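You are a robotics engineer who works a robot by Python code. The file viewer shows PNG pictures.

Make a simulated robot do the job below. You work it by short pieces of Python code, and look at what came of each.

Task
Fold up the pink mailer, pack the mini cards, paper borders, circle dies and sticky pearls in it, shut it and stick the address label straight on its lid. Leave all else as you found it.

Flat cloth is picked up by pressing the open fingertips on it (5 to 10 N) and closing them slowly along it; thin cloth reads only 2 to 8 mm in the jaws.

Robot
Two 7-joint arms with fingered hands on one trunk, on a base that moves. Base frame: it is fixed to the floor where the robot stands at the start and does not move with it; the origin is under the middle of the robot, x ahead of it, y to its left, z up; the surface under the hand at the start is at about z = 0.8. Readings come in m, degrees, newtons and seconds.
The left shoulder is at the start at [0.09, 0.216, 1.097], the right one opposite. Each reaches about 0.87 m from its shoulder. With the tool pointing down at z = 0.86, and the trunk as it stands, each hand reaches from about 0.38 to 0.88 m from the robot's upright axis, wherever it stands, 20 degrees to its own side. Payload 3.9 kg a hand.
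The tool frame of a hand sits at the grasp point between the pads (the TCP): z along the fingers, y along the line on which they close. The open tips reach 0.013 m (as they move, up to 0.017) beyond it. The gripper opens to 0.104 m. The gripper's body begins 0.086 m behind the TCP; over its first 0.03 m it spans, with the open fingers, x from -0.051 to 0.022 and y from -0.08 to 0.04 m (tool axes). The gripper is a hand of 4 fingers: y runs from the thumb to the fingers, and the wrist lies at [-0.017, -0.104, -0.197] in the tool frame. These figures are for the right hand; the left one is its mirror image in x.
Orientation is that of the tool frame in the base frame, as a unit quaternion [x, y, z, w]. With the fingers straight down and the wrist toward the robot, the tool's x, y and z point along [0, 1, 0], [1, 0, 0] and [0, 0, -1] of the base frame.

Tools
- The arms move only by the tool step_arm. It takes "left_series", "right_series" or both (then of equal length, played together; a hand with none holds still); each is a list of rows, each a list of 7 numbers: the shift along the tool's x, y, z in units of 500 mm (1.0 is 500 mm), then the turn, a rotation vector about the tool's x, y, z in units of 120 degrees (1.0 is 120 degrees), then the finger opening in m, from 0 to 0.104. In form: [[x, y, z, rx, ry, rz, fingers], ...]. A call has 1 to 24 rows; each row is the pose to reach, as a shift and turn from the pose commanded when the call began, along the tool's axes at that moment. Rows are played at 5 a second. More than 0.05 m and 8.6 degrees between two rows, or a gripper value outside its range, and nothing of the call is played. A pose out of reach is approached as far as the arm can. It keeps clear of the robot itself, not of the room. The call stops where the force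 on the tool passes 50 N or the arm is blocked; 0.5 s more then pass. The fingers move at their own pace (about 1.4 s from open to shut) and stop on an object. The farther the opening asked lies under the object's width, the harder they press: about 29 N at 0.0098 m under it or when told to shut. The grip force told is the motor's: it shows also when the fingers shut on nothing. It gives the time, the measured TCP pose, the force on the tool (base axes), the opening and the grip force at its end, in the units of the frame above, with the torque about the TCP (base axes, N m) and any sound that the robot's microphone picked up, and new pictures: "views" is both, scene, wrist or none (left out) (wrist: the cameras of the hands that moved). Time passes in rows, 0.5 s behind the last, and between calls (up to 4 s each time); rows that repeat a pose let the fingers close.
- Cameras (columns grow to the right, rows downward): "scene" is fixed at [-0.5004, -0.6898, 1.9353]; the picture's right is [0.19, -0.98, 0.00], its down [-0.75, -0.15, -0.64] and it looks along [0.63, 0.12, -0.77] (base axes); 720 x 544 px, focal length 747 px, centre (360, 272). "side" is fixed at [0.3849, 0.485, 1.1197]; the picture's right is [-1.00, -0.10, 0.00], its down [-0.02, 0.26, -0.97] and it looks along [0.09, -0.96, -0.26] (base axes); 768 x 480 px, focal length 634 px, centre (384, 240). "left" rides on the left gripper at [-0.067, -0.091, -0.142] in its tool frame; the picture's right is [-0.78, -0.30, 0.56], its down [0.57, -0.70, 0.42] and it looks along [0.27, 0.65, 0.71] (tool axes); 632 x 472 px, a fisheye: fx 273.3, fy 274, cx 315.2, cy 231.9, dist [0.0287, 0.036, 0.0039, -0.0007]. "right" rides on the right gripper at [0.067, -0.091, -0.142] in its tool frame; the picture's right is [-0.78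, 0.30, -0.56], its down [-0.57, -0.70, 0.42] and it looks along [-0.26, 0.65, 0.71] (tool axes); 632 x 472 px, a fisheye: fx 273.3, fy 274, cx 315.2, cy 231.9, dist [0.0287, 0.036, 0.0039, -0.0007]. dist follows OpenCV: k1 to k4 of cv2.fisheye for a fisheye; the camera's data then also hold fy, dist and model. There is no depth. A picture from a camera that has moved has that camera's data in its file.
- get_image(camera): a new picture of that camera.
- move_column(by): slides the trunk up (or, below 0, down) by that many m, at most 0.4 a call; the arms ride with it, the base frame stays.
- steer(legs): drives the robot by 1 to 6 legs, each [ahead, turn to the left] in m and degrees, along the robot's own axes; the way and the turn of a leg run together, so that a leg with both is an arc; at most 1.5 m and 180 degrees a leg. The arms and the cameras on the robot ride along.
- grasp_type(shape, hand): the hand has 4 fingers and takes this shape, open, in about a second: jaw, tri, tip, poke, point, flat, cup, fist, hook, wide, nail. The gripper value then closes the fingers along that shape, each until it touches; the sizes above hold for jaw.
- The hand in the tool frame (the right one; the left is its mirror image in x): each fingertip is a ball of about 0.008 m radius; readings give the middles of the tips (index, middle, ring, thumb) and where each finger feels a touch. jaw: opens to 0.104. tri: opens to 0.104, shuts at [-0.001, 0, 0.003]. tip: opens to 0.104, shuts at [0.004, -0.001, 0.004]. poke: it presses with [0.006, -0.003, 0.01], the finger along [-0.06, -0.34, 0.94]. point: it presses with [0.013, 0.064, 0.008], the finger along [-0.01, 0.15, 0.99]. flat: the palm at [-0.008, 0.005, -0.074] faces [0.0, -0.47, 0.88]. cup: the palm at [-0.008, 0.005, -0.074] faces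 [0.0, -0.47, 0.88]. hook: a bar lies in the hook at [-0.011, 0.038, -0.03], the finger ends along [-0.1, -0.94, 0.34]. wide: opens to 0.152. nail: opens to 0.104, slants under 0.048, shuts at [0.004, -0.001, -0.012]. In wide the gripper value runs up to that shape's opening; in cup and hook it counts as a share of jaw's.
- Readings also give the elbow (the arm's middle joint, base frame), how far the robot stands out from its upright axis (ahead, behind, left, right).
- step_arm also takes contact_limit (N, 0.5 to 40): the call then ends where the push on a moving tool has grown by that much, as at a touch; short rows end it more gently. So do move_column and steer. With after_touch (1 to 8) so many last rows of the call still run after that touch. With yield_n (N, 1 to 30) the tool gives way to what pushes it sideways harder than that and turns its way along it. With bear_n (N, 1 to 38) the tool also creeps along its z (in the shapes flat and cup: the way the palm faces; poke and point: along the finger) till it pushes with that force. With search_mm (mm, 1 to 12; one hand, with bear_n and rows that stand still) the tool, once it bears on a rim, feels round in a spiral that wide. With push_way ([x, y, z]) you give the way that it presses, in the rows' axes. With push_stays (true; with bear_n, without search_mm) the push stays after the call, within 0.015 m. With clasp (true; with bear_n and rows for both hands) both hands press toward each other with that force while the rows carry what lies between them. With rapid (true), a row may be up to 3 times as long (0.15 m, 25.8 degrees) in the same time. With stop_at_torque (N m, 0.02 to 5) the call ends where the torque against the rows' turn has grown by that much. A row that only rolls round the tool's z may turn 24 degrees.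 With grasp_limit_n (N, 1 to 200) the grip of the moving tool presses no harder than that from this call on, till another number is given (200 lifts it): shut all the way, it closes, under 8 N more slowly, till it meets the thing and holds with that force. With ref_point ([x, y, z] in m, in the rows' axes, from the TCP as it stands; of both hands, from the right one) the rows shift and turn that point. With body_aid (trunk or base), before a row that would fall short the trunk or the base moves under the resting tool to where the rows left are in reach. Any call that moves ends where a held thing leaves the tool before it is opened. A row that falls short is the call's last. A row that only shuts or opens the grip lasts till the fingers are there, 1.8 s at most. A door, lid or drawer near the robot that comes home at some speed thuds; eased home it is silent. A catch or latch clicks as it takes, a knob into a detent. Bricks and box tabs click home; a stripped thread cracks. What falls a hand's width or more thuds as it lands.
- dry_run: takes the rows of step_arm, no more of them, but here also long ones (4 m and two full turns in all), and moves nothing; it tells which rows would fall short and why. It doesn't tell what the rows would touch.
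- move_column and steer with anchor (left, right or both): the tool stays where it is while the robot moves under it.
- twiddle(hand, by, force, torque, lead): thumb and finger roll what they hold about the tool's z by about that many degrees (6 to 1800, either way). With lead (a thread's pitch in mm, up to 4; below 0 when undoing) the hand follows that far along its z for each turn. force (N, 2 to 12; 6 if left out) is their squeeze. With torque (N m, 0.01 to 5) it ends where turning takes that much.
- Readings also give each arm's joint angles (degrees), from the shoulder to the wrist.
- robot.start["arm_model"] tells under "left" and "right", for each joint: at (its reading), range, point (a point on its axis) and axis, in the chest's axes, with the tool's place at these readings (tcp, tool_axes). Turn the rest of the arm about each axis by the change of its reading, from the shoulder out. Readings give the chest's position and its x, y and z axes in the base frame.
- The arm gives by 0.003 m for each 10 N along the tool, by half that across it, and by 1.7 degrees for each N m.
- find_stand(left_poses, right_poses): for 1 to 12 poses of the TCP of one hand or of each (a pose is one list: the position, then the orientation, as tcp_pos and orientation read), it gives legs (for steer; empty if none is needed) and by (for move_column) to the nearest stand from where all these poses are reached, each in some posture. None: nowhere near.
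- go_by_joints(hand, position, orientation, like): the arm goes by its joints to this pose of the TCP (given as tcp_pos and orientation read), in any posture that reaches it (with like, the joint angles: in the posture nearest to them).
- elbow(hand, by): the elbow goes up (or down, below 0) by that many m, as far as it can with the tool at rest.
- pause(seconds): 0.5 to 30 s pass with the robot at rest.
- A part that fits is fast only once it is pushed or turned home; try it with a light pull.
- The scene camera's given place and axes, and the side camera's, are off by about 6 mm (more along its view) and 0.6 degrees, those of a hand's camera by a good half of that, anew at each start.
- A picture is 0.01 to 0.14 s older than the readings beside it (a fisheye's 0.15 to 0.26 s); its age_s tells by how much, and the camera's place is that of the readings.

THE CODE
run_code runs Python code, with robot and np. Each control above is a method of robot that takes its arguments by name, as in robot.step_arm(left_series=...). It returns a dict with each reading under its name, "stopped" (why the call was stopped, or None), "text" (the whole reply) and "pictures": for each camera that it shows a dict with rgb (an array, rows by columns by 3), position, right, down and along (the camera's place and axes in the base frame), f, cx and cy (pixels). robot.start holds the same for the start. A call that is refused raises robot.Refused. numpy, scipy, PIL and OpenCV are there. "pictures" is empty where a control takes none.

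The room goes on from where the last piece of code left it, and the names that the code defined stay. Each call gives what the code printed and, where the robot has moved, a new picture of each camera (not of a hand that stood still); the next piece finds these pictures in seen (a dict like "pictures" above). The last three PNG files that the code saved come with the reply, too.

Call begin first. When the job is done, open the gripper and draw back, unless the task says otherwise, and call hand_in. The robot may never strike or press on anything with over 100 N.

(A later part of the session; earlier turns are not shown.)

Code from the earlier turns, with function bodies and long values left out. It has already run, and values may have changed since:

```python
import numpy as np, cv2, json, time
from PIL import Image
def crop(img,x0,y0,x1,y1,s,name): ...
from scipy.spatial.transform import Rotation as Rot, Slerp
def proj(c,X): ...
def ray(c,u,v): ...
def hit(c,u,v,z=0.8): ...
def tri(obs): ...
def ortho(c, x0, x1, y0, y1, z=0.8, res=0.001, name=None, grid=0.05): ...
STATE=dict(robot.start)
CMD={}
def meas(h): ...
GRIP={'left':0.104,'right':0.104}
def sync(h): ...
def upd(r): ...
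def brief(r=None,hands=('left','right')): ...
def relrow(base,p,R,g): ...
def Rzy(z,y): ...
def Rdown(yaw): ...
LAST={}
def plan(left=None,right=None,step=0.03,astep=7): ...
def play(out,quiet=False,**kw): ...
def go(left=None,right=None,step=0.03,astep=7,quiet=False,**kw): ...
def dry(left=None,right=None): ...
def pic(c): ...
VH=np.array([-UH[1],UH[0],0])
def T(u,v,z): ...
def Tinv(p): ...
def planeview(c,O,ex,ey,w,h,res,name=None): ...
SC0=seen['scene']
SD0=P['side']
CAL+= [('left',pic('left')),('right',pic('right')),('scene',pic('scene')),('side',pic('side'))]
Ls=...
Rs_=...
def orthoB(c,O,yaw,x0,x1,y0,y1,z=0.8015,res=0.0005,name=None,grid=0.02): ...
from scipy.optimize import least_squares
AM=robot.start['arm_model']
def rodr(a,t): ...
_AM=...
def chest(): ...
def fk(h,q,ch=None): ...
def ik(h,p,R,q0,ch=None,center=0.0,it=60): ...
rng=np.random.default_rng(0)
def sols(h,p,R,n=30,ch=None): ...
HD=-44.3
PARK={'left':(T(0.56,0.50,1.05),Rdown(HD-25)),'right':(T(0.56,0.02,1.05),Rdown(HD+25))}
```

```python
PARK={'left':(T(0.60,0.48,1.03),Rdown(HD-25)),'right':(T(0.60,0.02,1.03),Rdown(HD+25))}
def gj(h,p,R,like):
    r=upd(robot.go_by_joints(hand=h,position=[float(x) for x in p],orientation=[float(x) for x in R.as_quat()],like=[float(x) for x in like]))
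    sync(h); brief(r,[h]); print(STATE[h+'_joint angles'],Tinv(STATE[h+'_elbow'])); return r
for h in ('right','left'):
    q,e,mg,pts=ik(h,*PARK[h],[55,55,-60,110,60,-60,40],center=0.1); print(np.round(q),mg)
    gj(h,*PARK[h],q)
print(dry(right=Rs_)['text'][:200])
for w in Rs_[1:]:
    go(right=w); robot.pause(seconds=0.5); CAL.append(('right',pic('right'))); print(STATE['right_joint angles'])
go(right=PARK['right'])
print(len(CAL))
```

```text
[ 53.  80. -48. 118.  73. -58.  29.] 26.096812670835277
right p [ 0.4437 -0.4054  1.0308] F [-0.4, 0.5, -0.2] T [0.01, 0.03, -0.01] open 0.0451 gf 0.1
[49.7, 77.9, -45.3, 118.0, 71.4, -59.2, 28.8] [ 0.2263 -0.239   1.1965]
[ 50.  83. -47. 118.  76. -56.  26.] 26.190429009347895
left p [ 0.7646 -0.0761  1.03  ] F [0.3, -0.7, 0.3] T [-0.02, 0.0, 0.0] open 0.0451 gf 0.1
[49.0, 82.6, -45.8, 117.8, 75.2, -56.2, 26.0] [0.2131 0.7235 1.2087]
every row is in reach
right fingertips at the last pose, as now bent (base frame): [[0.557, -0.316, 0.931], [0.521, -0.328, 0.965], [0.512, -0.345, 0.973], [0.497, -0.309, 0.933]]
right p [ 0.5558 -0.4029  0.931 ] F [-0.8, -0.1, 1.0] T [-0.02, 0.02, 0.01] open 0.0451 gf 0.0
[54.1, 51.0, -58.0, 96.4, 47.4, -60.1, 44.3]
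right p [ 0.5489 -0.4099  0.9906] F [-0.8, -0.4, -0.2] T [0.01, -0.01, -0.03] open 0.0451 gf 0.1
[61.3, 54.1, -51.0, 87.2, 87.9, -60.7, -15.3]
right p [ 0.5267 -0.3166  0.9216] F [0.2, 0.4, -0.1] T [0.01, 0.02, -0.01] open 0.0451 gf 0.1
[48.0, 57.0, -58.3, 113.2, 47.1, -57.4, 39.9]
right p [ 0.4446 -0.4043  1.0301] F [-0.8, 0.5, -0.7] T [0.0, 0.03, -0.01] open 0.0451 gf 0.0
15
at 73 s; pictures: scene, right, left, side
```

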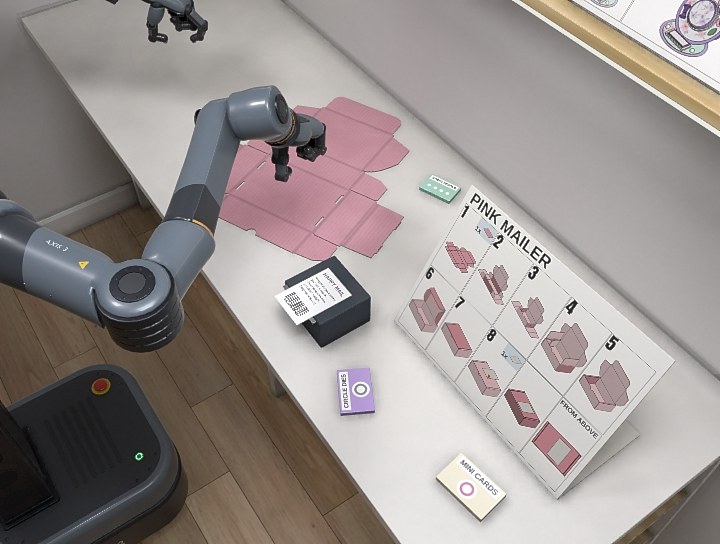

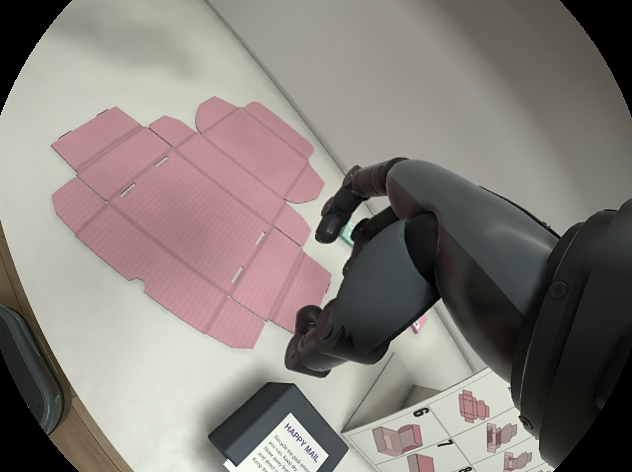

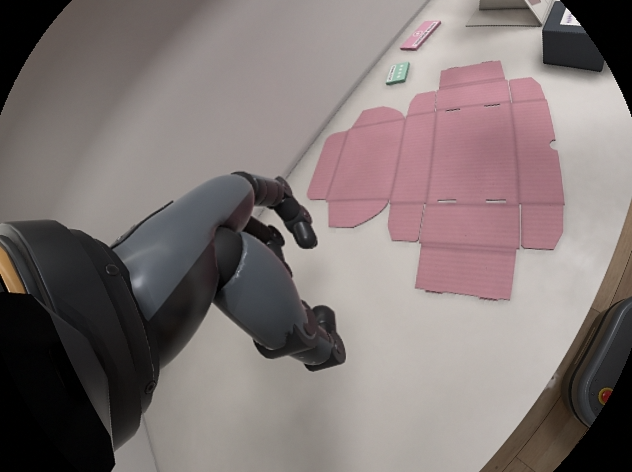

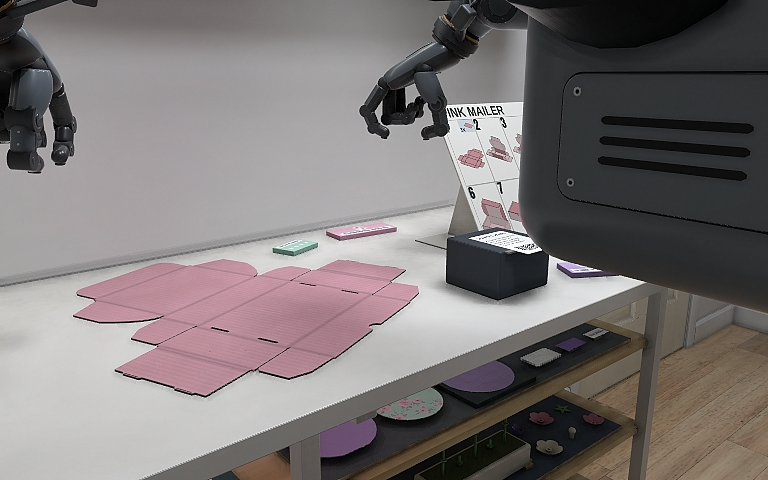

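```python
CAL+= [('left',seen['left']),('right',seen['right'])]
go(left=[(T(0.58,0.52,0.90),Rdown(HD)),(T(0.58,0.52,0.82),Rdown(HD))])
r=go(left=(T(0.58,0.52,0.785),None),step=0.003,contact_limit=2.5)
print(r['text'])
r=upd(robot.pause(seconds=1)); brief(r,['left'])
crop(pic('left')['rgb'],230,150,400,400,4,'a.png')
```

```text
left p [ 0.7783 -0.0329  0.8193] F [0.1, 0.6, 0.3] T [0.02, 0.0, 0.0] open 0.0451 gf 0.1
left p [ 0.7779 -0.0342  0.7954] F [0.3, -1.0, 1.6] T [-0.03, 0.01, -0.01] open 0.0446 gf 0.1
STOPPED: stopped in row 11 (left hand): the force on the tool changed by as much as was asked; the commanded pose now lies on the row's line, as far along as the tool got
clock: 77.4
left_tcp_pos: [0.7779, -0.0342, 0.7954]
left_orientation: [0.921, 0.389, -0.001, 0.001]
left_contact_force: [0.3, -1.0, 1.6]
left_wrist_torque: [-0.03, 0.01, -0.01]
left_opening: 0.0446
left_grip_force: 0.1
left_shape: nail
left_fingertips: [[-0.0101, 0.0286, -0.0119], [0.0103, -0.0031, -0.0458], [0.029, -0.0073, -0.0539], [-0.001, -0.0316, -0.0134]]
left_touch: [[-0.0141, 0.0239, -0.0041], -, -, -]
left_joint angles: [26.4, 68.5, -56.9, 107.1, 26.3, -46.0, 65.1]
left_elbow: [0.6333, 0.3782, 1.0967]
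right_tcp_pos: [0.4442, -0.4041, 1.0302]
right_orientation: [0.816, 0.578, 0.002, 0.0]
right_contact_force: [-0.7, -0.7, 0.1]
right_wrist_torque: [0.0, -0.03, -0.03]
right_opening: 0.0451
right_grip_force: 0.0
right_shape: nail
right_fingertips: [[0.0098, 0.0285, -0.0124], [-0.0115, -0.0032, -0.0458], [-0.0306, -0.0068, -0.0544], [0.0015, -0.0305, -0.0137]]
right_joint angles: [50.1, 78.4, -45.8, 118.2, 72.0, -58.7, 29.1]
right_elbow: [-0.0067, -0.326, 1.1948]
left joints allow a turn about the tool's z of: [30.0, -130.0]
trunk travel left (down, up): [-0.652, 0.288]
robot x, y, heading: [0.1653, 0.1683, -44.7]
stands out: [0.655, 0.241, 0.545, 0.548]
chest position: [0.1702, 0.1678, 1.1989]
chest axes: [[0.7118, -0.7023, 0.0002], [0.7023, 0.7118, 0.0001], [-0.0002, 0.0001, 1.0]]
stopped in row 11 (left hand): the force on the tool changed by as much as was asked; the commanded pose now lies on the row's line, as far along as the tool got
left p [ 0.7778 -0.0342  0.7956] F [-0.3, 1.6, 1.6] T [-0.07, 0.04, -0.01] open 0.0444 gf 0.1
at 78 s; pictures: scene, left, side, a.png
```

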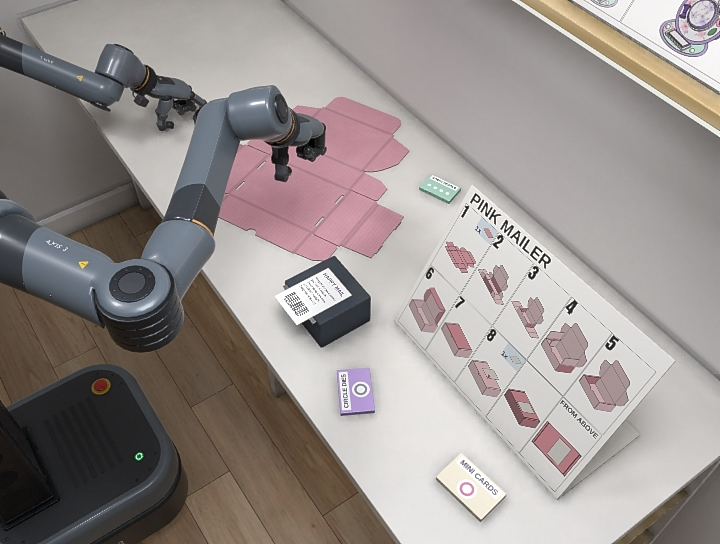

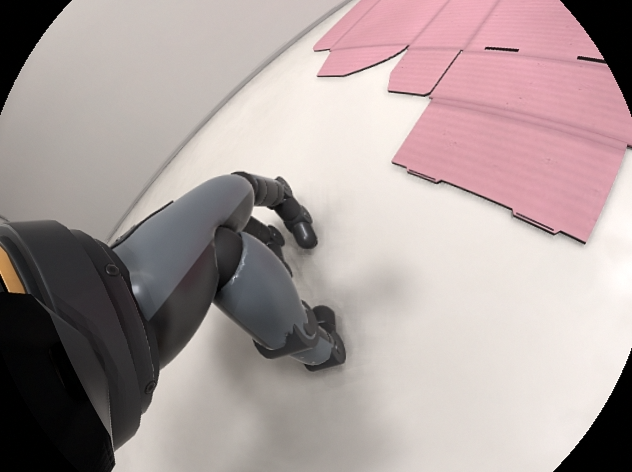

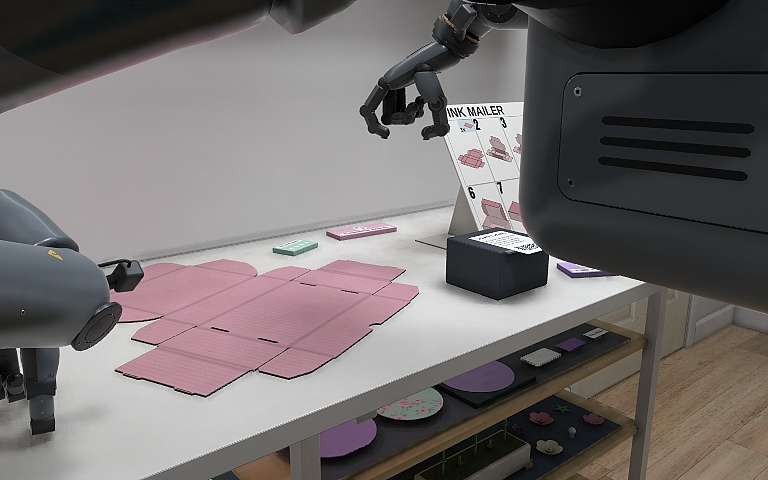

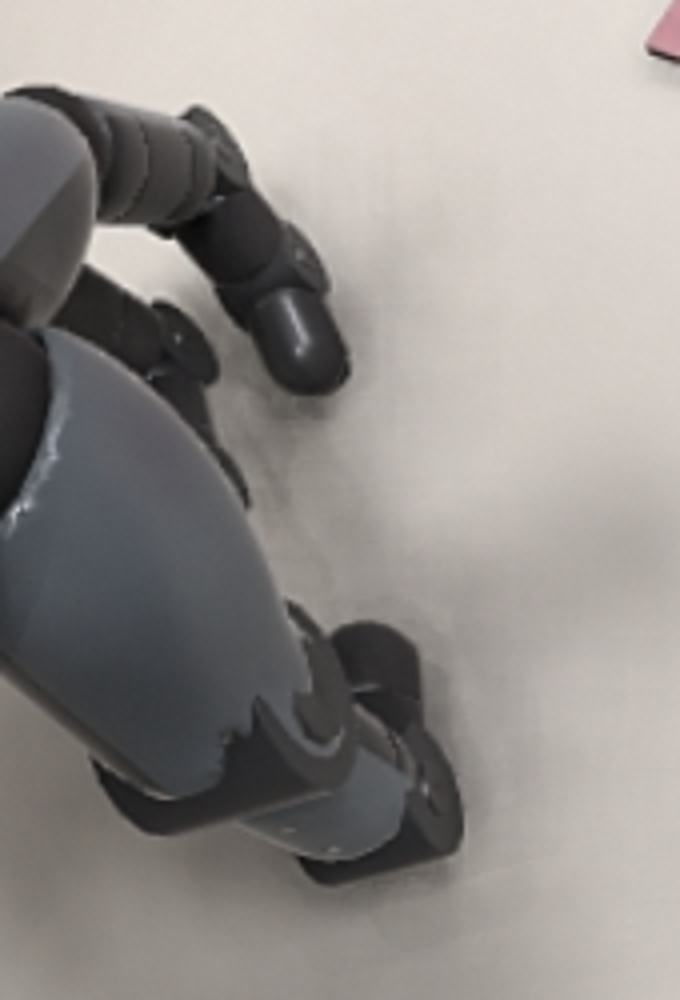

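```python
CAL.append(('left',seen['left']))
go(left=[(T(0.58,0.52,0.85),None),PARK['left']],quiet=True)
from scipy import ndimage as ndi
def pinkness(rgb):
    a=np.asarray(rgb).astype(float); return (a[...,0]-a[...,1])/(a[...,0]+a[...,1]+a[...,2]+30)
def contour_pts(c):
    rgb=np.asarray(c['rgb']).astype(float); k=pinkness(rgb); lum=rgb.mean(2)
    m=((k>0.05)&(lum>70)).astype(np.uint8)
    n,lab,st,_=cv2.connectedComponentsWithStats(m); i=1+np.argmax(st[1:,4]); m=lab==i
    kin=np.median(k[m]); 
    m=ndi.binary_fill_holes(ndi.binary_closing(m,iterations=2))
    band=ndi.binary_dilation(m,iterations=3)
    kout=np.median(k[ndi.binary_dilation(m,iterations=8)&~ndi.binary_dilation(m,iterations=4)])
    # edge by green channel drop vs table, refined along normal
    cs,_=cv2.findContours(m.astype(np.uint8),cv2.RETR_EXTERNAL,cv2.CHAIN_APPROX_NONE); pts=max(cs,key=len)[:,0].astype(float)
    sm=ndi.gaussian_filter(m.astype(float),2); gy,gx=np.gradient(sm)
    out=[];ts=np.arange(-4,4.01,0.25)
    for x,y in pts[::2]:
        if x<6 or y<6 or x>m.shape[1]-7 or y>m.shape[0]-7: continue
        nn=-np.array([gx[int(y),int(x)],gy[int(y),int(x)]]);nn/=np.linalg.norm(nn)+1e-9
        xs=x+ts*nn[0];ys=y+ts*nn[1]
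        L=ndi.map_coordinates(rgb[...,1],[ys,xs],order=1)
        if L[-1]<L[0]+15: continue
        dark=L.min()<0.72*L[0]
        if dark: continue
        th=(L[:6].mean()+L[-4:].mean())/2
        j=np.where((L[:-1]<th)&(L[1:]>=th))[0]
        if len(j)!=1: continue
        j=j[0];t=ts[j]+0.25*(th-L[j])/(L[j+1]-L[j]); out.append((x+t*nn[0],y+t*nn[1]))
    return np.array(out)
def rays(c,uv):
    u,v=uv.T
    if c.get('model')=='fisheye':
        a=(u-c['cx'])/c['f']; b=(v-c['cy'])/c['fy']; td=np.hypot(a,b)+1e-12; k=c['dist']; th=td.copy()
        for _ in range(20):
            th-=(th*(1+k[0]*th**2+k[1]*th**4+k[2]*th**6+k[3]*th**8)-td)/(1+3*k[0]*th**2+5*k[1]*th**4+7*k[2]*th**6+9*k[3]*th**8)
        return np.stack([np.sin(th)*a/td,np.sin(th)*b/td,np.cos(th)],1)
    d=np.stack([(u-c['cx'])/c['f'],(v-c['cy'])/c['f'],np.ones_like(u)],1); return d/np.linalg.norm(d,axis=1)[:,None]
def corr(c,x):
    M=np.stack([c['right'],c['down'],c['along']],1); M2=M@Rot.from_rotvec(x[3:6]).as_matrix()
    d=dict(c); d['position']=c['position']+M@x[:3]; d['right'],d['down'],d['along']=M2.T; return d
OBS=[(n,c,rays(c,contour_pts(c)+0.0)) for n,c in CAL]
print([len(o[2]) for o in OBS])
# straight outline segments (x0,y0,x1,y1) mm, half with y>0
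G0=np.array([[-137,14,-137,103],[-135,108,-133,146],[-131,150,-121,170],[-118,172,-78,172],[-67,182,-65,241],[-63,243,-54,243],[-20,243,0,243],
 [65,241,67,182],[78,172,118,172],[121,170,131,150],[133,146,135,110],[204,152,250,152],[254,149,268,100],[279,92,318,92],[336,0,336,72]],float)
names=['left','right','scene','side']
def unpack(x): return x[:3],{n:x[3+6*i:9+6*i] for i,n in enumerate(names)},x[27:].reshape(-1,2)
def segs(d):
    G=G0.copy();t=G[:,2:]-G[:,:2];t/=np.linalg.norm(t,axis=1)[:,None];nn=np.stack([-t[:,1],t[:,0]],1)
    G[:,:2]+=nn*d[:,:1];G[:,2:]+=nn*d[:,1:];return G
def toB(x,o):
    b,cc,d=unpack(x);n,c,r=o;c=corr(c,cc[n]);M=np.stack([c['right'],c['down'],c['along']],1);w=r@M.T
    s=(0.8016-c['position'][2])/w[:,2];X=c['position']+w*s[:,None]
    a=b[2];q=(X[:,:2]-b[:2])@np.array([[np.cos(a),-np.sin(a)],[np.sin(a),np.cos(a)]])*1000
    return np.stack([q[:,0],np.abs(q[:,1])],1),s/c['f']*1000/np.abs(w[:,2])**0.5
def sd(q,G):
    t=G[:,2:]-G[:,:2];L=np.linalg.norm(t,axis=1);t=t/L[:,None];e=q[:,None]-G[None,:,:2]
    al=(e*t).sum(2);pe=e[...,1]*t[:,0]-e[...,0]*t[:,1]; return al,pe,L
x=np.r_[0.607,-0.332,np.radians(-21),np.zeros(24),np.zeros(G0.shape[0]*2)]
for thr in (18,10,5,3,2.5):
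    G=segs(unpack(x)[2]);A=[]
    for o in OBS:
        q,s=toB(x,o);al,pe,L=sd(q,G);dist=np.where((al>0)&(al<L),np.abs(pe),99);j=dist.argmin(1);ok=dist.min(1)<thr*np.maximum(1,s/1.5);A.append((j,ok,s))
    def res(x):
        b,cc,d=unpack(x);G=segs(d);out=[]
        for o,(j,ok,s) in zip(OBS,A):
            q,_=toB(x,o);al,pe,L=sd(q[ok],G);out.append(pe[np.arange(ok.sum()),j[ok]]/(0.6+0.5*s[ok]))
        out+= [np.r_[cc[n][:3]/0.004,cc[n][3:]/0.007]*2 for n in names]+[d.ravel()/(1 if thr>6 else 3),[(d[0,0]-d[0,1])*10,(d[-1,0]-d[-1,1])*10]]
        return np.concatenate(out)
    rr=least_squares(res,x,loss='soft_l1',x_scale=np.r_[[.001]*27,[1]*(len(x)-27)],max_nfev=12);x=rr.x
    print(thr,np.sqrt(np.mean(rr.fun**2)),sum(a[1].sum() for a in A))
b,cc,d=unpack(x);print(b[:2],np.degrees(b[2]));print(cc);print(np.round(segs(d),1))
CC=cc
```

```text
[367, 364, 104, 224, 403, 354, 502, 420, 452, 439, 425, 419, 447, 396, 414, 395, 397, 132]
18 2.078214755475095 4873
10 1.0163616429276157 4753
5 0.7078971219751797 4693
3 0.6648932324167826 4671
2.5 0.64490349101456 4639
[ 0.5993 -0.3326] -21.293575683175824
{'left': array([ 0.0007, -0.0032, -0.0088, -0.0055, -0.0007,  0.0065]), 'right': array([-0.0004,  0.0036,  0.0048, -0.0039,  0.0002, -0.0004]), 'scene': array([ 0.,  0., -0.,  0., -0., -0.]), 'side': array([-0.0013, -0.0004,  0.0002,  0.0031, -0.001 , -0.0003])}
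[[-137.5   14.  -137.5  103. ]
 [-135.4  108.  -132.9  146. ]
 [-131.3  150.2 -121.   170. ]
 [-118.   172.8  -78.   172.6]
 [ -70.   182.1  -67.2  241.1]
 [ -63.   243.6  -54.   243.8]
 [ -20.   243.8    0.   244. ]
 [  66.5  241.1   69.1  182.1]
 [  78.   172.9  118.   173. ]
 [ 120.9  170.   131.2  150.1]
 [ 132.8  146.   134.9  110. ]
 [ 204.   153.9  250.   153.6]
 [ 253.2  148.8  270.1  100.6]
 [ 279.    93.2  318.    93. ]
 [ 336.9    0.   336.9   72. ]]
at 81 s; pictures: scene, left, side
```

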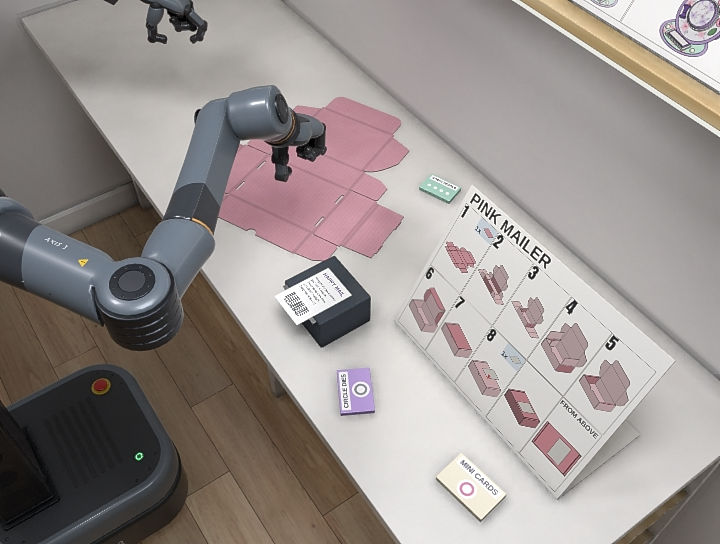

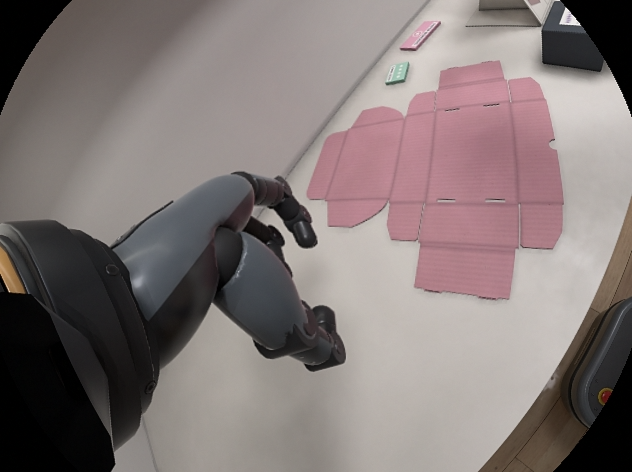

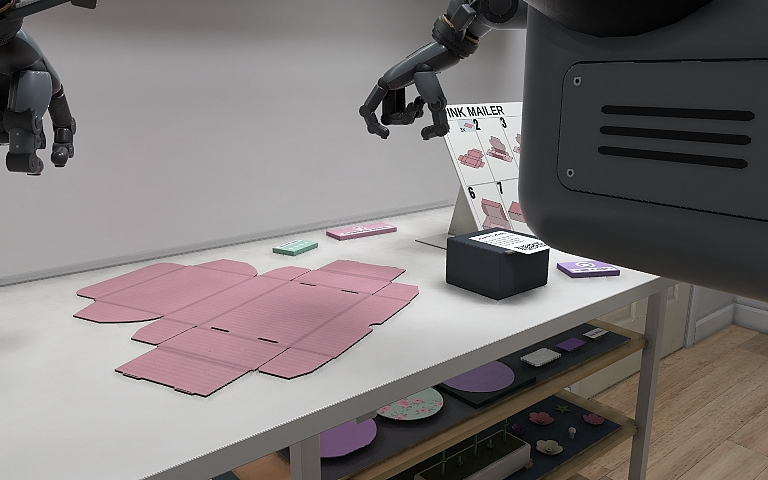

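```python
GS=segs(d); BOX=[b[0],b[1],np.degrees(b[2])]
o=('scene',SC0,rays(SC0,contour_pts(SC0)));print(len(o[2]))
xx=x.copy()
for thr in (30,20,10,5,3):
    q,s=toB(xx,o);al,pe,L=sd(q,GS);dist=np.where((al>0)&(al<L),np.abs(pe),99);j=dist.argmin(1);ok=dist.min(1)<thr
    def res2(y):
        x2=xx.copy();x2[15:21]=y;q,_=toB(x2,o);al,pe,L=sd(q[ok],GS)
        return np.r_[pe[np.arange(ok.sum()),j[ok]]/1.0,y[:3]/0.007*2,y[3:]/0.01*2]
    rr=least_squares(res2,xx[15:21],loss='soft_l1',x_scale=0.001);xx[15:21]=rr.x;print(thr,ok.sum(),np.sqrt(np.mean(rr.fun**2)),rr.x)
CC['scene']=xx[15:21].copy()
def cam(n,c=None): return corr(c if c is not None else pic(n),CC[n])
acc=0;wt=0
for n,c in CAL:
    if n in('left','right') and c['position'][2]<1.16:
        im=orthoB(cam(n,c),BOX[:2],BOX[2],-0.15,0.35,-0.26,0.26,grid=0,res=0.0004).astype(float)
        w=(im.mean(2)>110).astype(float);w=ndi.binary_erosion(ndi.binary_closing(w,iterations=6),iterations=8)[...,None]*1.0
        acc=acc+im*w;wt=wt+w
im=np.ascontiguousarray((acc/np.maximum(wt,1e-3)).astype(np.uint8))
g=im[...,1].astype(float)
def prof_min(p,coords):
    p=ndi.gaussian_filter1d(p,2)-ndi.gaussian_filter1d(p,12)
    return [(round(coords[i]*1000,1),round(p[i],1)) for i in range(3,len(p)-3) if p[i]<-2.0 and p[i]==p[i-3:i+4].min()]
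xs=0.35-np.arange(g.shape[0])*0.0004;ys=0.26-np.arange(g.shape[1])*0.0004
print('X creases',prof_min(g[:,(abs(ys)<0.07)&(abs(ys)>0.015)].mean(1),xs))
for lo,hi in [(-0.015,0.015),(0.08,0.115),(-0.115,-0.08),(0.205,0.245)]: print('Y creases',lo,prof_min(g[(xs>lo)&(xs<hi)].mean(0),ys))
Image.fromarray(im).save('a.png')
```

```text
265
30 150 16.161910948534924 [ 0.  0. -0.  0. -0. -0.]
20 102 11.310900613611246 [ 0.  0. -0.  0. -0. -0.]
10 52 6.4018232275903255 [ 0.  0. -0.  0. -0. -0.]
5 17 2.857239937963432 [ 0.  0. -0.  0. -0. -0.]
3 10 1.7064681972805629 [ 0.  0. -0.  0. -0. -0.]
X creases [(np.float64(346.4), np.float64(-68.5)), (np.float64(332.4), np.float64(-7.3)), (np.float64(277.2), np.float64(-6.4)), (np.float64(136.8), np.float64(-8.3)), (np.float64(71.6), np.float64(-8.7)), (np.float64(-72.0), np.float64(-8.0)), (np.float64(-134.8), np.float64(-10.2)), (np.float64(-146.0), np.float64(-72.6))]
Y creases -0.015 [(np.float64(256.4), np.float64(-75.5)), (np.float64(242.0), np.float64(-23.9)), (np.float64(180.4), np.float64(-6.1)), (np.float64(173.2), np.float64(-5.9)), (np.float64(108.0), np.float64(-7.2)), (np.float64(-109.2), np.float64(-8.0)), (np.float64(-173.6), np.float64(-6.1)), (np.float64(-180.8), np.float64(-6.2)), (np.float64(-241.2), np.float64(-12.6)), (np.float64(-256.0), np.float64(-78.2))]
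Y creases 0.08 [(np.float64(256.4), np.float64(-76.6)), (np.float64(171.2), np.float64(-26.1)), (np.float64(104.8), np.float64(-7.2)), (np.float64(-104.8), np.float64(-8.0)), (np.float64(-170.8), np.float64(-14.7)), (np.float64(-255.6), np.float64(-80.4))]
Y creases -0.115 [(np.float64(256.4), np.float64(-75.4)), (np.float64(171.2), np.float64(-15.3)), (np.float64(104.8), np.float64(-7.8)), (np.float64(-105.6), np.float64(-7.2)), (np.float64(-162.0), np.float64(-2.2)), (np.float64(-170.4), np.float64(-15.6)), (np.float64(-256.0), np.float64(-79.8))]
Y creases 0.205 [(np.float64(256.0), np.float64(-72.8)), (np.float64(152.0), np.float64(-23.7)), (np.float64(96.8), np.float64(-9.2)), (np.float64(-97.2), np.float64(-7.0)), (np.float64(-150.8), np.float64(-13.3)), (np.float64(-239.2), np.float64(-3.1)), (np.float64(-255.6), np.float64(-76.5))]
at 81 s; pictures: a.png
```

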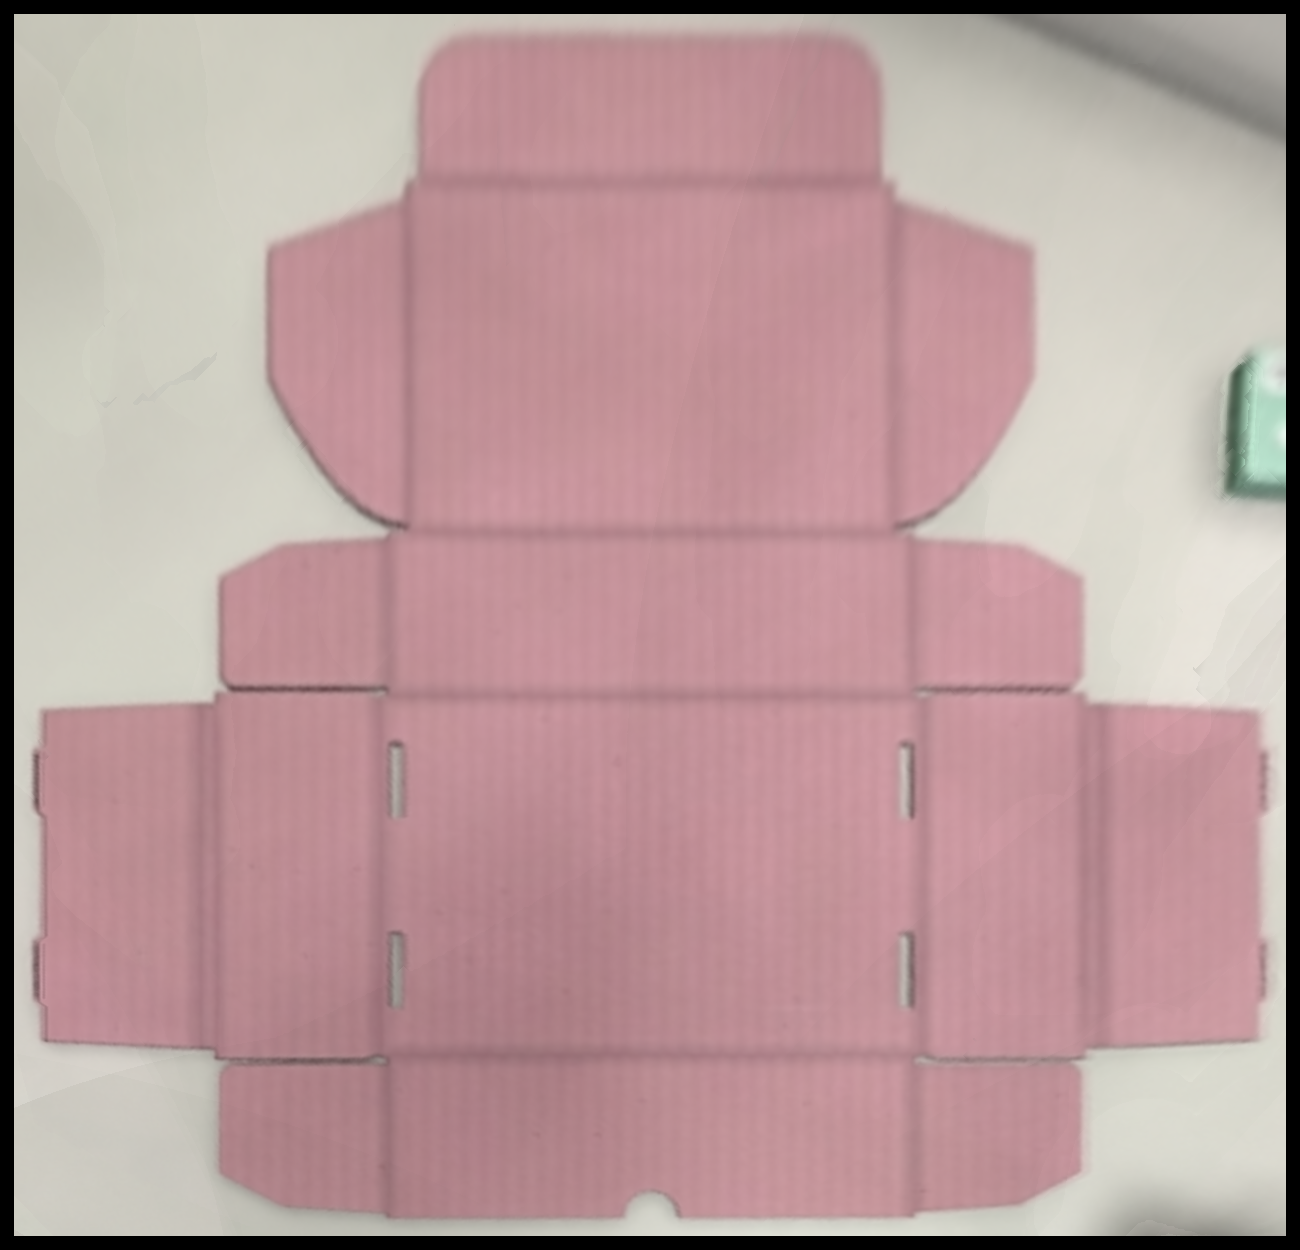

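```python
xx[15:21]=0.001
for thr in (30,20,10,5,3):
    q,s=toB(xx,o);al,pe,L=sd(q,GS);dist=np.where((al>0)&(al<L),np.abs(pe),99);j=dist.argmin(1);ok=dist.min(1)<thr
    rr=least_squares(res2,xx[15:21],loss='soft_l1',x_scale=0.001);xx[15:21]=rr.x;print(thr,ok.sum(),np.sqrt(np.mean(rr.fun**2)),rr.x)
CC['scene']=xx[15:21].copy()
# hinged model (mm, flat coordinates); hinge = (parent, point, outward dir)
PAN={'base':(None,None,None,[(-72,-108.6),(72,-108.6),(72,108.6),(-72,108.6)]),
'F':('base',(-72,0),(-1,0),[(-72,-105),(-137,-105),(-137,-11),(-129,-8),(-126,0),(-129,8),(-137,11),(-137,105),(-72,105)]),
'B':('base',(72,0),(1,0),[(72,-105),(137,-105),(137,105),(72,105)]),
'lid':('B',(137,0),(1,0),[(137,-97),(277,-97),(277,97),(137,97)]),
'tuck':('lid',(277,0),(1,0),[(277,-93),(318,-93),(331,-87),(337,-74),(337,74),(331,87),(318,93),(277,93)])}
for s_,n_ in ((1,'L'),(-1,'R')):
    PAN['eF'+n_]=('F',(0,105*s_),(0,s_),[(-74.5,105*s_),(-74.5,168*s_),(-78,172.5*s_),(-119,172.5*s_),(-132,148*s_),(-135,105*s_)])
    PAN['eB'+n_]=('B',(0,105*s_),(0,s_),[(74.5,105*s_),(74.5,168*s_),(78,172.5*s_),(119,172.5*s_),(132,148*s_),(135,105*s_)])
    PAN['S'+n_]=('base',(0,108.6*s_),(0,s_),[(-73,108.6*s_),(-73,173.4*s_),(73,173.4*s_),(73,108.6*s_)])
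    PAN['r'+n_]=('S'+n_,(0,173.4*s_),(0,s_),[(-69.5,173.4*s_),(-69,180.6*s_),(69,180.6*s_),(69.5,173.4*s_)])
    PAN['I'+n_]=('r'+n_,(0,180.6*s_),(0,s_),[(-69,180.6*s_),(-66,243.5*s_),(-50,243.5*s_),(-49,246.5*s_),(-27,246.5*s_),(-26,243.5*s_),(26,243.5*s_),(27,246.5*s_),(49,246.5*s_),(50,243.5*s_),(66,243.5*s_),(69,180.6*s_)])
    PAN['w'+n_]=('lid',(0,97*s_),(0,s_),[(138,97*s_),(142,111*s_),(153,125*s_),(172,139*s_),(198,153*s_),(252,153*s_),(270,97*s_)])
ANG={k:0.0 for k in PAN if k!='base'}
def boxT(box=None):
    box=BOX if box is None else box;M=np.eye(4);M[:3,:3]=rodr([0,0,1],np.radians(box[2]));M[:3,3]=[box[0],box[1],0.8];return M
def B(x,y,z,box=None): return (boxT(box)@[x/1000,y/1000,z/1000,1])[:3]
def Bv(x,y,z): return boxT()[:3,:3]@np.array([x,y,z],float)
def Binv(p,box=None): return (np.linalg.inv(boxT(box))@np.r_[p,1])[:3]*1000
def panT(ang=None,box=None):
    ang={**ANG,**(ang or {})};Ts={}
    def get(k):
        if k in Ts: return Ts[k]
        par,pt,d,_=PAN[k]
        if par is None:
            M=boxT(box).copy();M[2,3]+=0.001
        else:
            R=rodr(np.cross([d[0],d[1],0],[0,0,1]),np.radians(ang[k]));p=np.array([pt[0],pt[1],0])/1000
            H=np.eye(4);H[:3,:3]=R;H[:3,3]=p-R@p;M=get(par)@H
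        Ts[k]=M;return M
    for k in PAN:get(k)
    return Ts
def ppt(k,x,y,z=0,ang=None,box=None): return (panT(ang,box)[k]@[x/1000,y/1000,z/1000,1])[:3]
def polys(ang=None,box=None):
    Ts=panT(ang,box);return {k:(np.c_[np.array(PAN[k][3])/1000,np.zeros(len(PAN[k][3])),np.ones(len(PAN[k][3]))]@Ts[k].T)[:,:3] for k in PAN}
def overlay(n,c=None,ang=None,box=None,roi=None,s=2,name=None,draw=True,pts=()):
    c=cam(n,c);PL=polys(ang,box)
    if roi is None:
        uv=proj(c,np.vstack(list(PL.values())));H,W=c['rgb'].shape[:2]
        roi=(max(0,int(uv[:,0].min()-25)),max(0,int(uv[:,1].min()-25)),min(W,int(uv[:,0].max()+25)),min(H,int(uv[:,1].max()+25)))
    x0,y0,x1,y1=roi
    im=cv2.resize(np.ascontiguousarray(c['rgb'][y0:y1,x0:x1]),None,fx=s,fy=s,interpolation=cv2.INTER_CUBIC)
    f=lambda X:((proj(c,X)-[x0,y0]+0.5)*s-0.5)
    if draw:
        for k,p in PL.items():
            q=np.vstack([np.linspace(p[i],p[(i+1)%len(p)],6) for i in range(len(p))])
            cv2.polylines(im,[np.round(f(q)*16).astype(np.int32)],True,(0,90,255),1,cv2.LINE_AA,4)
    for p in pts: cv2.drawMarker(im,tuple(int(v) for v in f(np.array(p))),(0,255,0),cv2.MARKER_CROSS,9,1)
    if name: Image.fromarray(im).save(name)
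    return im
overlay('scene',SC0,name='a.png',s=3);overlay('side',SD0,name='b.png',s=2.5);
```

```text
30 152 11.218308690232227 [-0.0021 -0.0076  0.0025 -0.0145  0.0058  0.0107]
20 190 2.079248023618416 [-0.0051  0.0033  0.0136 -0.0088  0.0104  0.0094]
10 186 0.93731898439856 [-0.005   0.0045  0.0146 -0.008   0.0103  0.0096]
5 185 0.6142101568886558 [-0.0051  0.0044  0.0145 -0.0081  0.0104  0.0095]
3 185 0.6142101543066322 [-0.0051  0.0044  0.0145 -0.0081  0.0104  0.0095]
at 81 s; pictures: a.png, b.png
```

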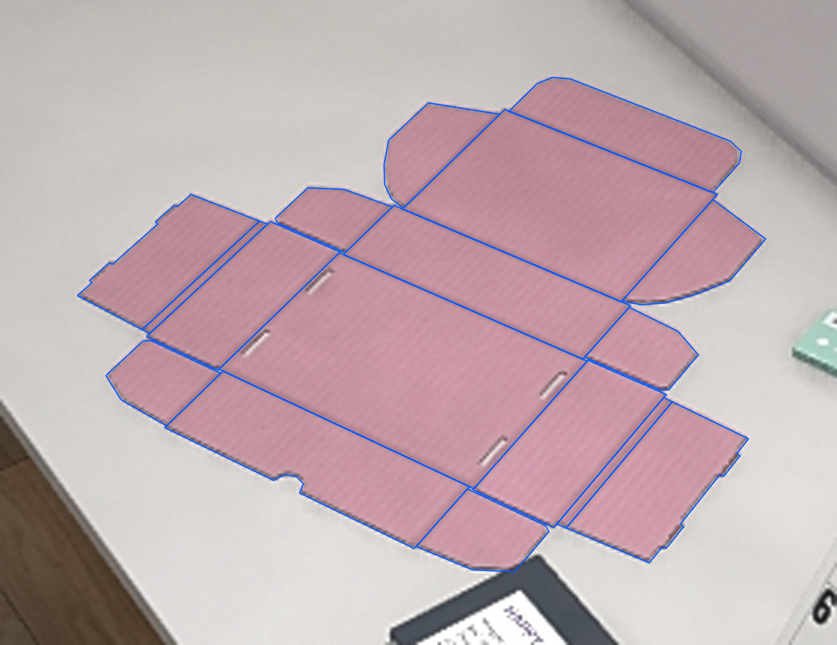

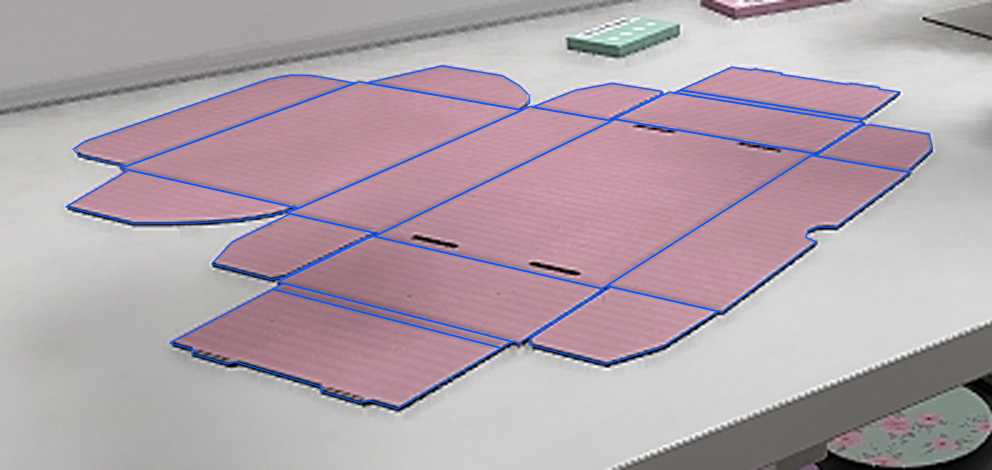

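```python
c=cam('scene',SC0)
for nm,(u,v,z) in {'disp bottom a':(323,347,0.8),'disp bottom b':(371,318,0.8)}.items(): print(nm,Tinv(hit(c,u,v,z)))
print(tri([(c,333,257),(cam('side',SD0),447,237)]), tri([(c,285,280),(cam('side',SD0),501,254)]))
print('box',Tinv(B(0,0,0)))
def shape(h,s,g=None):
    r=upd(robot.grasp_type(shape=s,hand=h)); GRIP[h]=0.104 if s not in('nail','tip') else 0.1
    if s in('poke','point','fist'): GRIP[h]=0.104
    if g is not None: go(**{h:(None,None,g)},quiet=True)
    print(h,s,STATE[h+'_fingertips'],STATE[h+'_opening'])
shape('left','poke');shape('right','poke')
def Rb(yaw,pitch=0,roll=0,box=None):
    # yaw of tool y from box X; pitch>0 swings the fingers toward tool y; roll>0 swings them toward tool x
    b=(BOX if box is None else box)[2]
    return Rdown(b+yaw)*Rot.from_euler('x',-pitch,degrees=True)*Rot.from_euler('y',roll,degrees=True)
def tipl(h,i=0): return np.array(STATE[h+'_fingertips'][i])
def at(p,R,loc,g=None): return (np.asarray(p)-R.apply(loc),R,g)
def tips(h):
    p,R=meas(h); return np.array([Binv(p+R.apply(t)) for t in STATE[h+'_fingertips']]).round(1)
def touch(h):
    t=LAST['r'].get(h+'_touch'); 
    if t is None: return None
    p,R=meas(h)
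    try: return [None if not isinstance(x,(list,tuple)) else Binv(p+R.apply(x)).round(1).tolist() for x in t]
    except Exception: return t
RL,RR=Rb(-55,20),Rb(35,20)
wl=[at(B(0,75,120),RL,tipl('left')),at(B(0,75,20),RL,tipl('left'))];wr=[at(B(0,-75,120),RR,tipl('right')),at(B(0,-75,20),RR,tipl('right'))]
print(dry(left=wl,right=wr)['text'][:200])
r=go(left=wl,right=wr);print(tips('left'),tips('right'))
```

```text
disp bottom a [ 0.503  -0.1886  0.8   ]
disp bottom b [ 0.6109 -0.1864  0.8   ]
(array([ 0.3804, -0.4756,  0.8734]), [0.001553066670367228, 0.0015530666703673752]) (array([ 0.3068, -0.4011,  0.8721]), [0.002960953143116047, 0.0029609531431162303])
box [0.6611 0.1806 0.8   ]
left poke [[-0.0061, -0.0036, 0.0017], [0.0111, -0.0031, -0.0448], [0.0294, -0.0067, -0.0485], [-0.0179, 0.0022, -0.0342]] 0.0
right poke [[0.0067, 0.0053, 0.004], [-0.011, -0.0026, -0.0434], [-0.0301, -0.0074, -0.048], [0.0112, -0.0003, -0.0369]] 0.0
every row is in reach
left fingertips at the last pose, as now bent (base frame): [[0.626, -0.262, 0.819], [0.639, -0.239, 0.864], [0.656, -0.228, 0.87], [0.622, -0.244, 0.858]]
right fingertips at th
left p [ 0.6321 -0.2583  0.8208] F [-0.3, 1.0, 0.4] T [-0.01, -0.01, 0.03] open 0.0 gf 0.0
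right p [ 0.5693 -0.4096  0.8212] F [-0.1, 0.2, 0.4] T [-0.01, 0.02, -0.01] open 0.0 gf 0.1
[[ -1.7  76.9  18.1]
 [  1.6 103.1  63.5]
 [ 13.2 119.3  69.6]
 [-12.2  91.1  56.4]] [[  -3.4  -76.9   18.4]
 [  -9.5 -103.1   62.1]
 [  -3.2 -122.1   69.1]
 [ -18.6  -87.    57.3]]
at 87 s; pictures: scene, right, left, side
```

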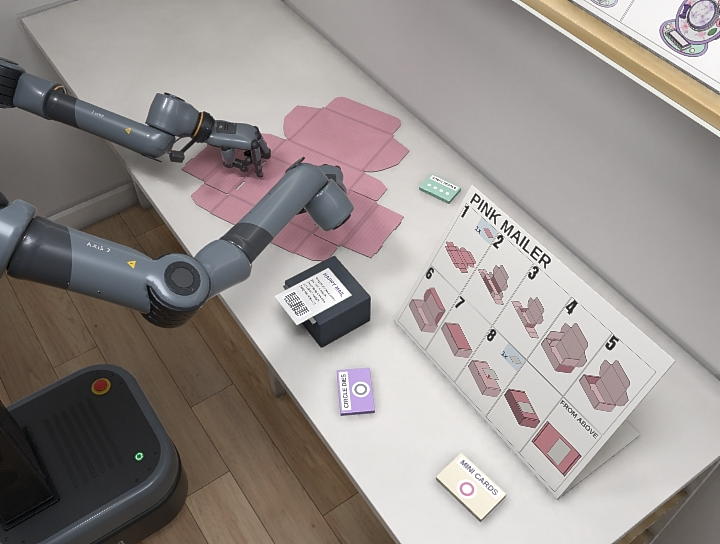

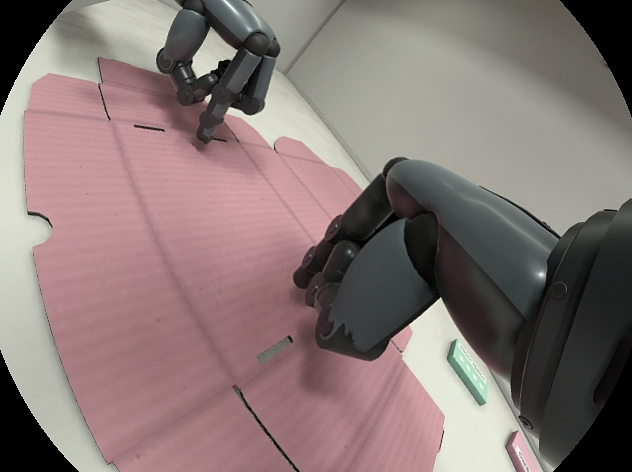

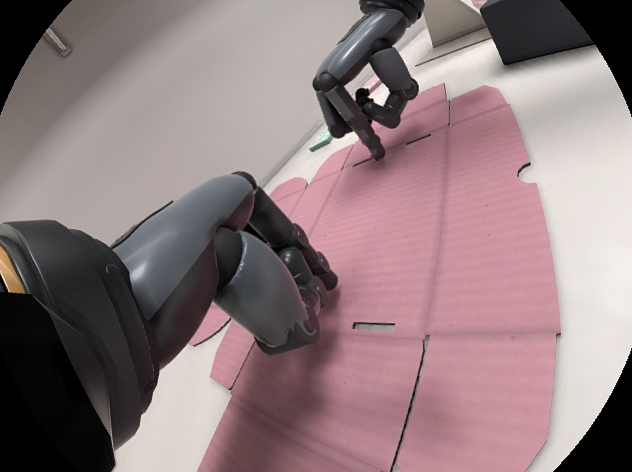

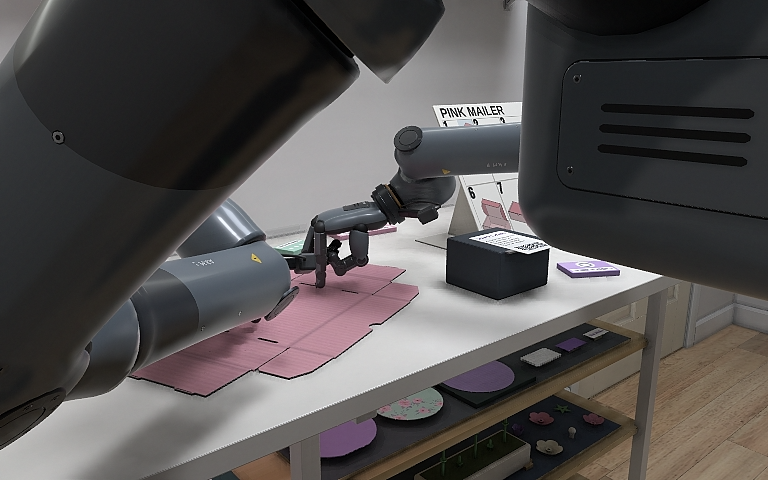

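```python
def arms():
    for h in ('left','right'): print(h,STATE[h+'_joint angles'],'elbow',Tinv(STATE[h+'_elbow']).round(3))
    print('chest z',STATE['chest position'][2])
arms()
def elbow(h,by):
    r=upd(robot.elbow(hand=h,by=by)); print(r['stopped'])
elbow('left',0.15);arms()
def press(h,dz=0.02,lim=3,extra=0.0,d=(0,0,-1),step=0.002):
    p,R=CMD[h];d=np.array(d,float)
    r=go(**{h:(p+d*dz,None)},step=step,contact_limit=lim,quiet=True)
    st=bool(r['stopped'])
    if extra and st: r=go(**{h:(CMD[h][0]+d*extra,None)},step=0.002,quiet=True)
    print(h,'contact' if st else 'NO contact','F',STATE[h+'_contact_force'],'tip',tips(h)[0],'touch',touch(h)); return st
press('left',0.016,3,0.001);press('right',0.016,3,0.001)
print(STATE['left_fingertips'],STATE['right_fingertips'])
```

```text
left [31.9, 36.8, -58.4, 93.2, 7.5, -31.5, 47.7] elbow [0.251 0.595 1.009]
right [43.2, 41.0, -44.4, 69.9, 101.7, -39.6, -53.4] elbow [ 0.292 -0.131  1.062]
chest z 1.2034
None
left [70.3, 47.5, -107.7, 88.2, -23.1, -23.9, 121.7] elbow [0.342 0.601 1.158]
right [43.2, 41.2, -44.5, 70.2, 101.6, -39.6, -53.0] elbow [ 0.291 -0.131  1.058]
chest z 1.202
left contact F [-0.2, -0.7, 1.2] tip [-1.  76.1  9.4] touch [[-0.4, 71.6, 3.3], None, None, None]
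right contact F [1.7, 0.5, 3.5] tip [ -3.8 -76.5  10.8] touch [[-1.6, -69.8, 2.9], None, None, None]
[[-0.0071, -0.0001, 0.0023], [0.011, -0.0033, -0.0467], [0.0298, -0.0074, -0.0546], [-0.0072, -0.0038, -0.0394]] [[0.0067, -0.0006, 0.0028], [-0.0112, -0.0042, -0.0452], [-0.0303, -0.007, -0.0538], [0.0069, -0.0026, -0.0394]]
at 93 s; pictures: scene, right, left, side
```

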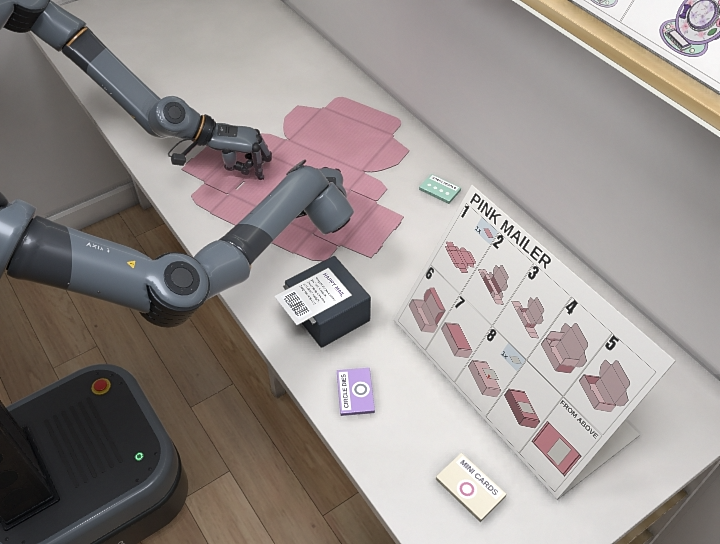

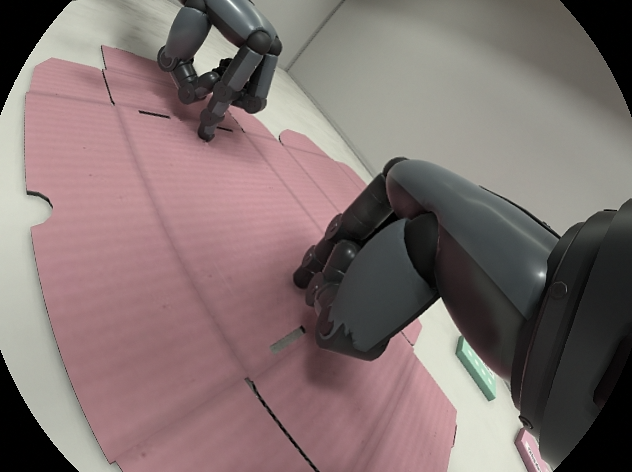

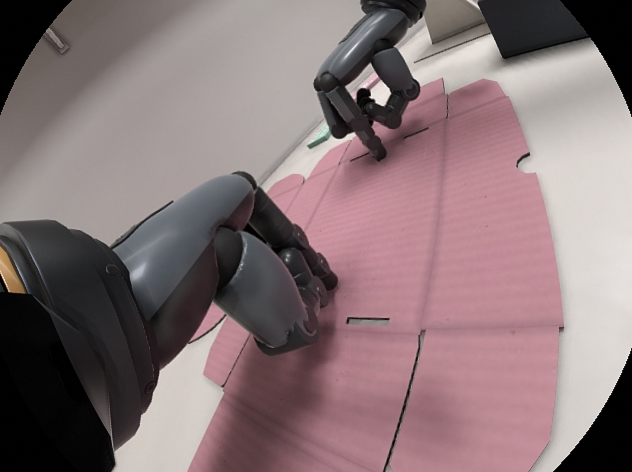

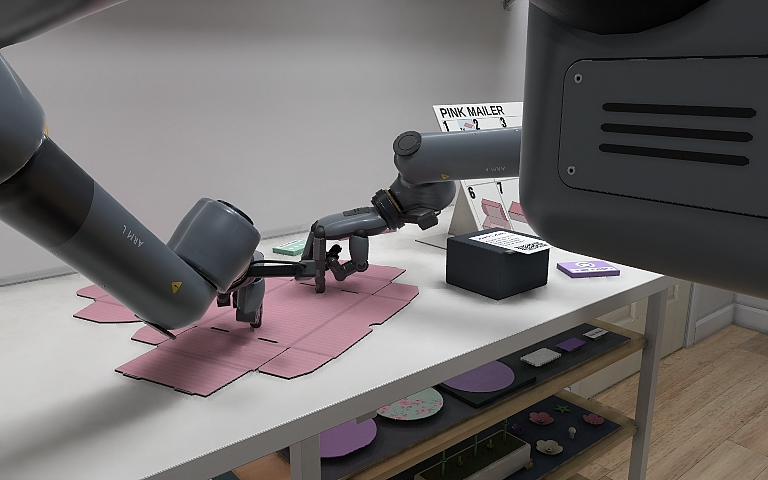

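```python
def shift(h,d): return (CMD[h][0]+np.asarray(d),None)
go(left=shift('left',[0,0,-0.002]),right=shift('right',[0,0,-0.001]))
r=go(left=shift('left',0.04*VH),right=shift('right',0.04*VH),step=0.005)
print(touch('left'),touch('right'))
b2=[BOX[0]+0.04*VH[0],BOX[1]+0.04*VH[1],BOX[2]]
overlay('scene',box=b2,name='a.png',s=3);
```

```text
left p [ 0.6343 -0.2595  0.8122] F [-0.3, 1.0, 2.4] T [-0.02, 0.0, -0.01] open 0.0 gf 0.0
right p [ 0.5693 -0.4089  0.8135] F [-0.2, 0.2, 3.5] T [0.08, -0.02, 0.01] open 0.0 gf 0.1
left p [ 0.659  -0.2318  0.812 ] F [-0.8, -0.3, 1.7] T [-0.04, 0.02, -0.01] open 0.0 gf 0.1
right p [ 0.5974 -0.3799  0.8125] F [-1.8, -1.1, 5.3] T [0.0, 0.01, -0.01] open 0.0 gf 0.0
[[14.5, 108.3, 1.9], None, None, None] [[14.6, -33.4, 2.4], None, None, None]
at 96 s; pictures: scene, right, left, side, a.png
```

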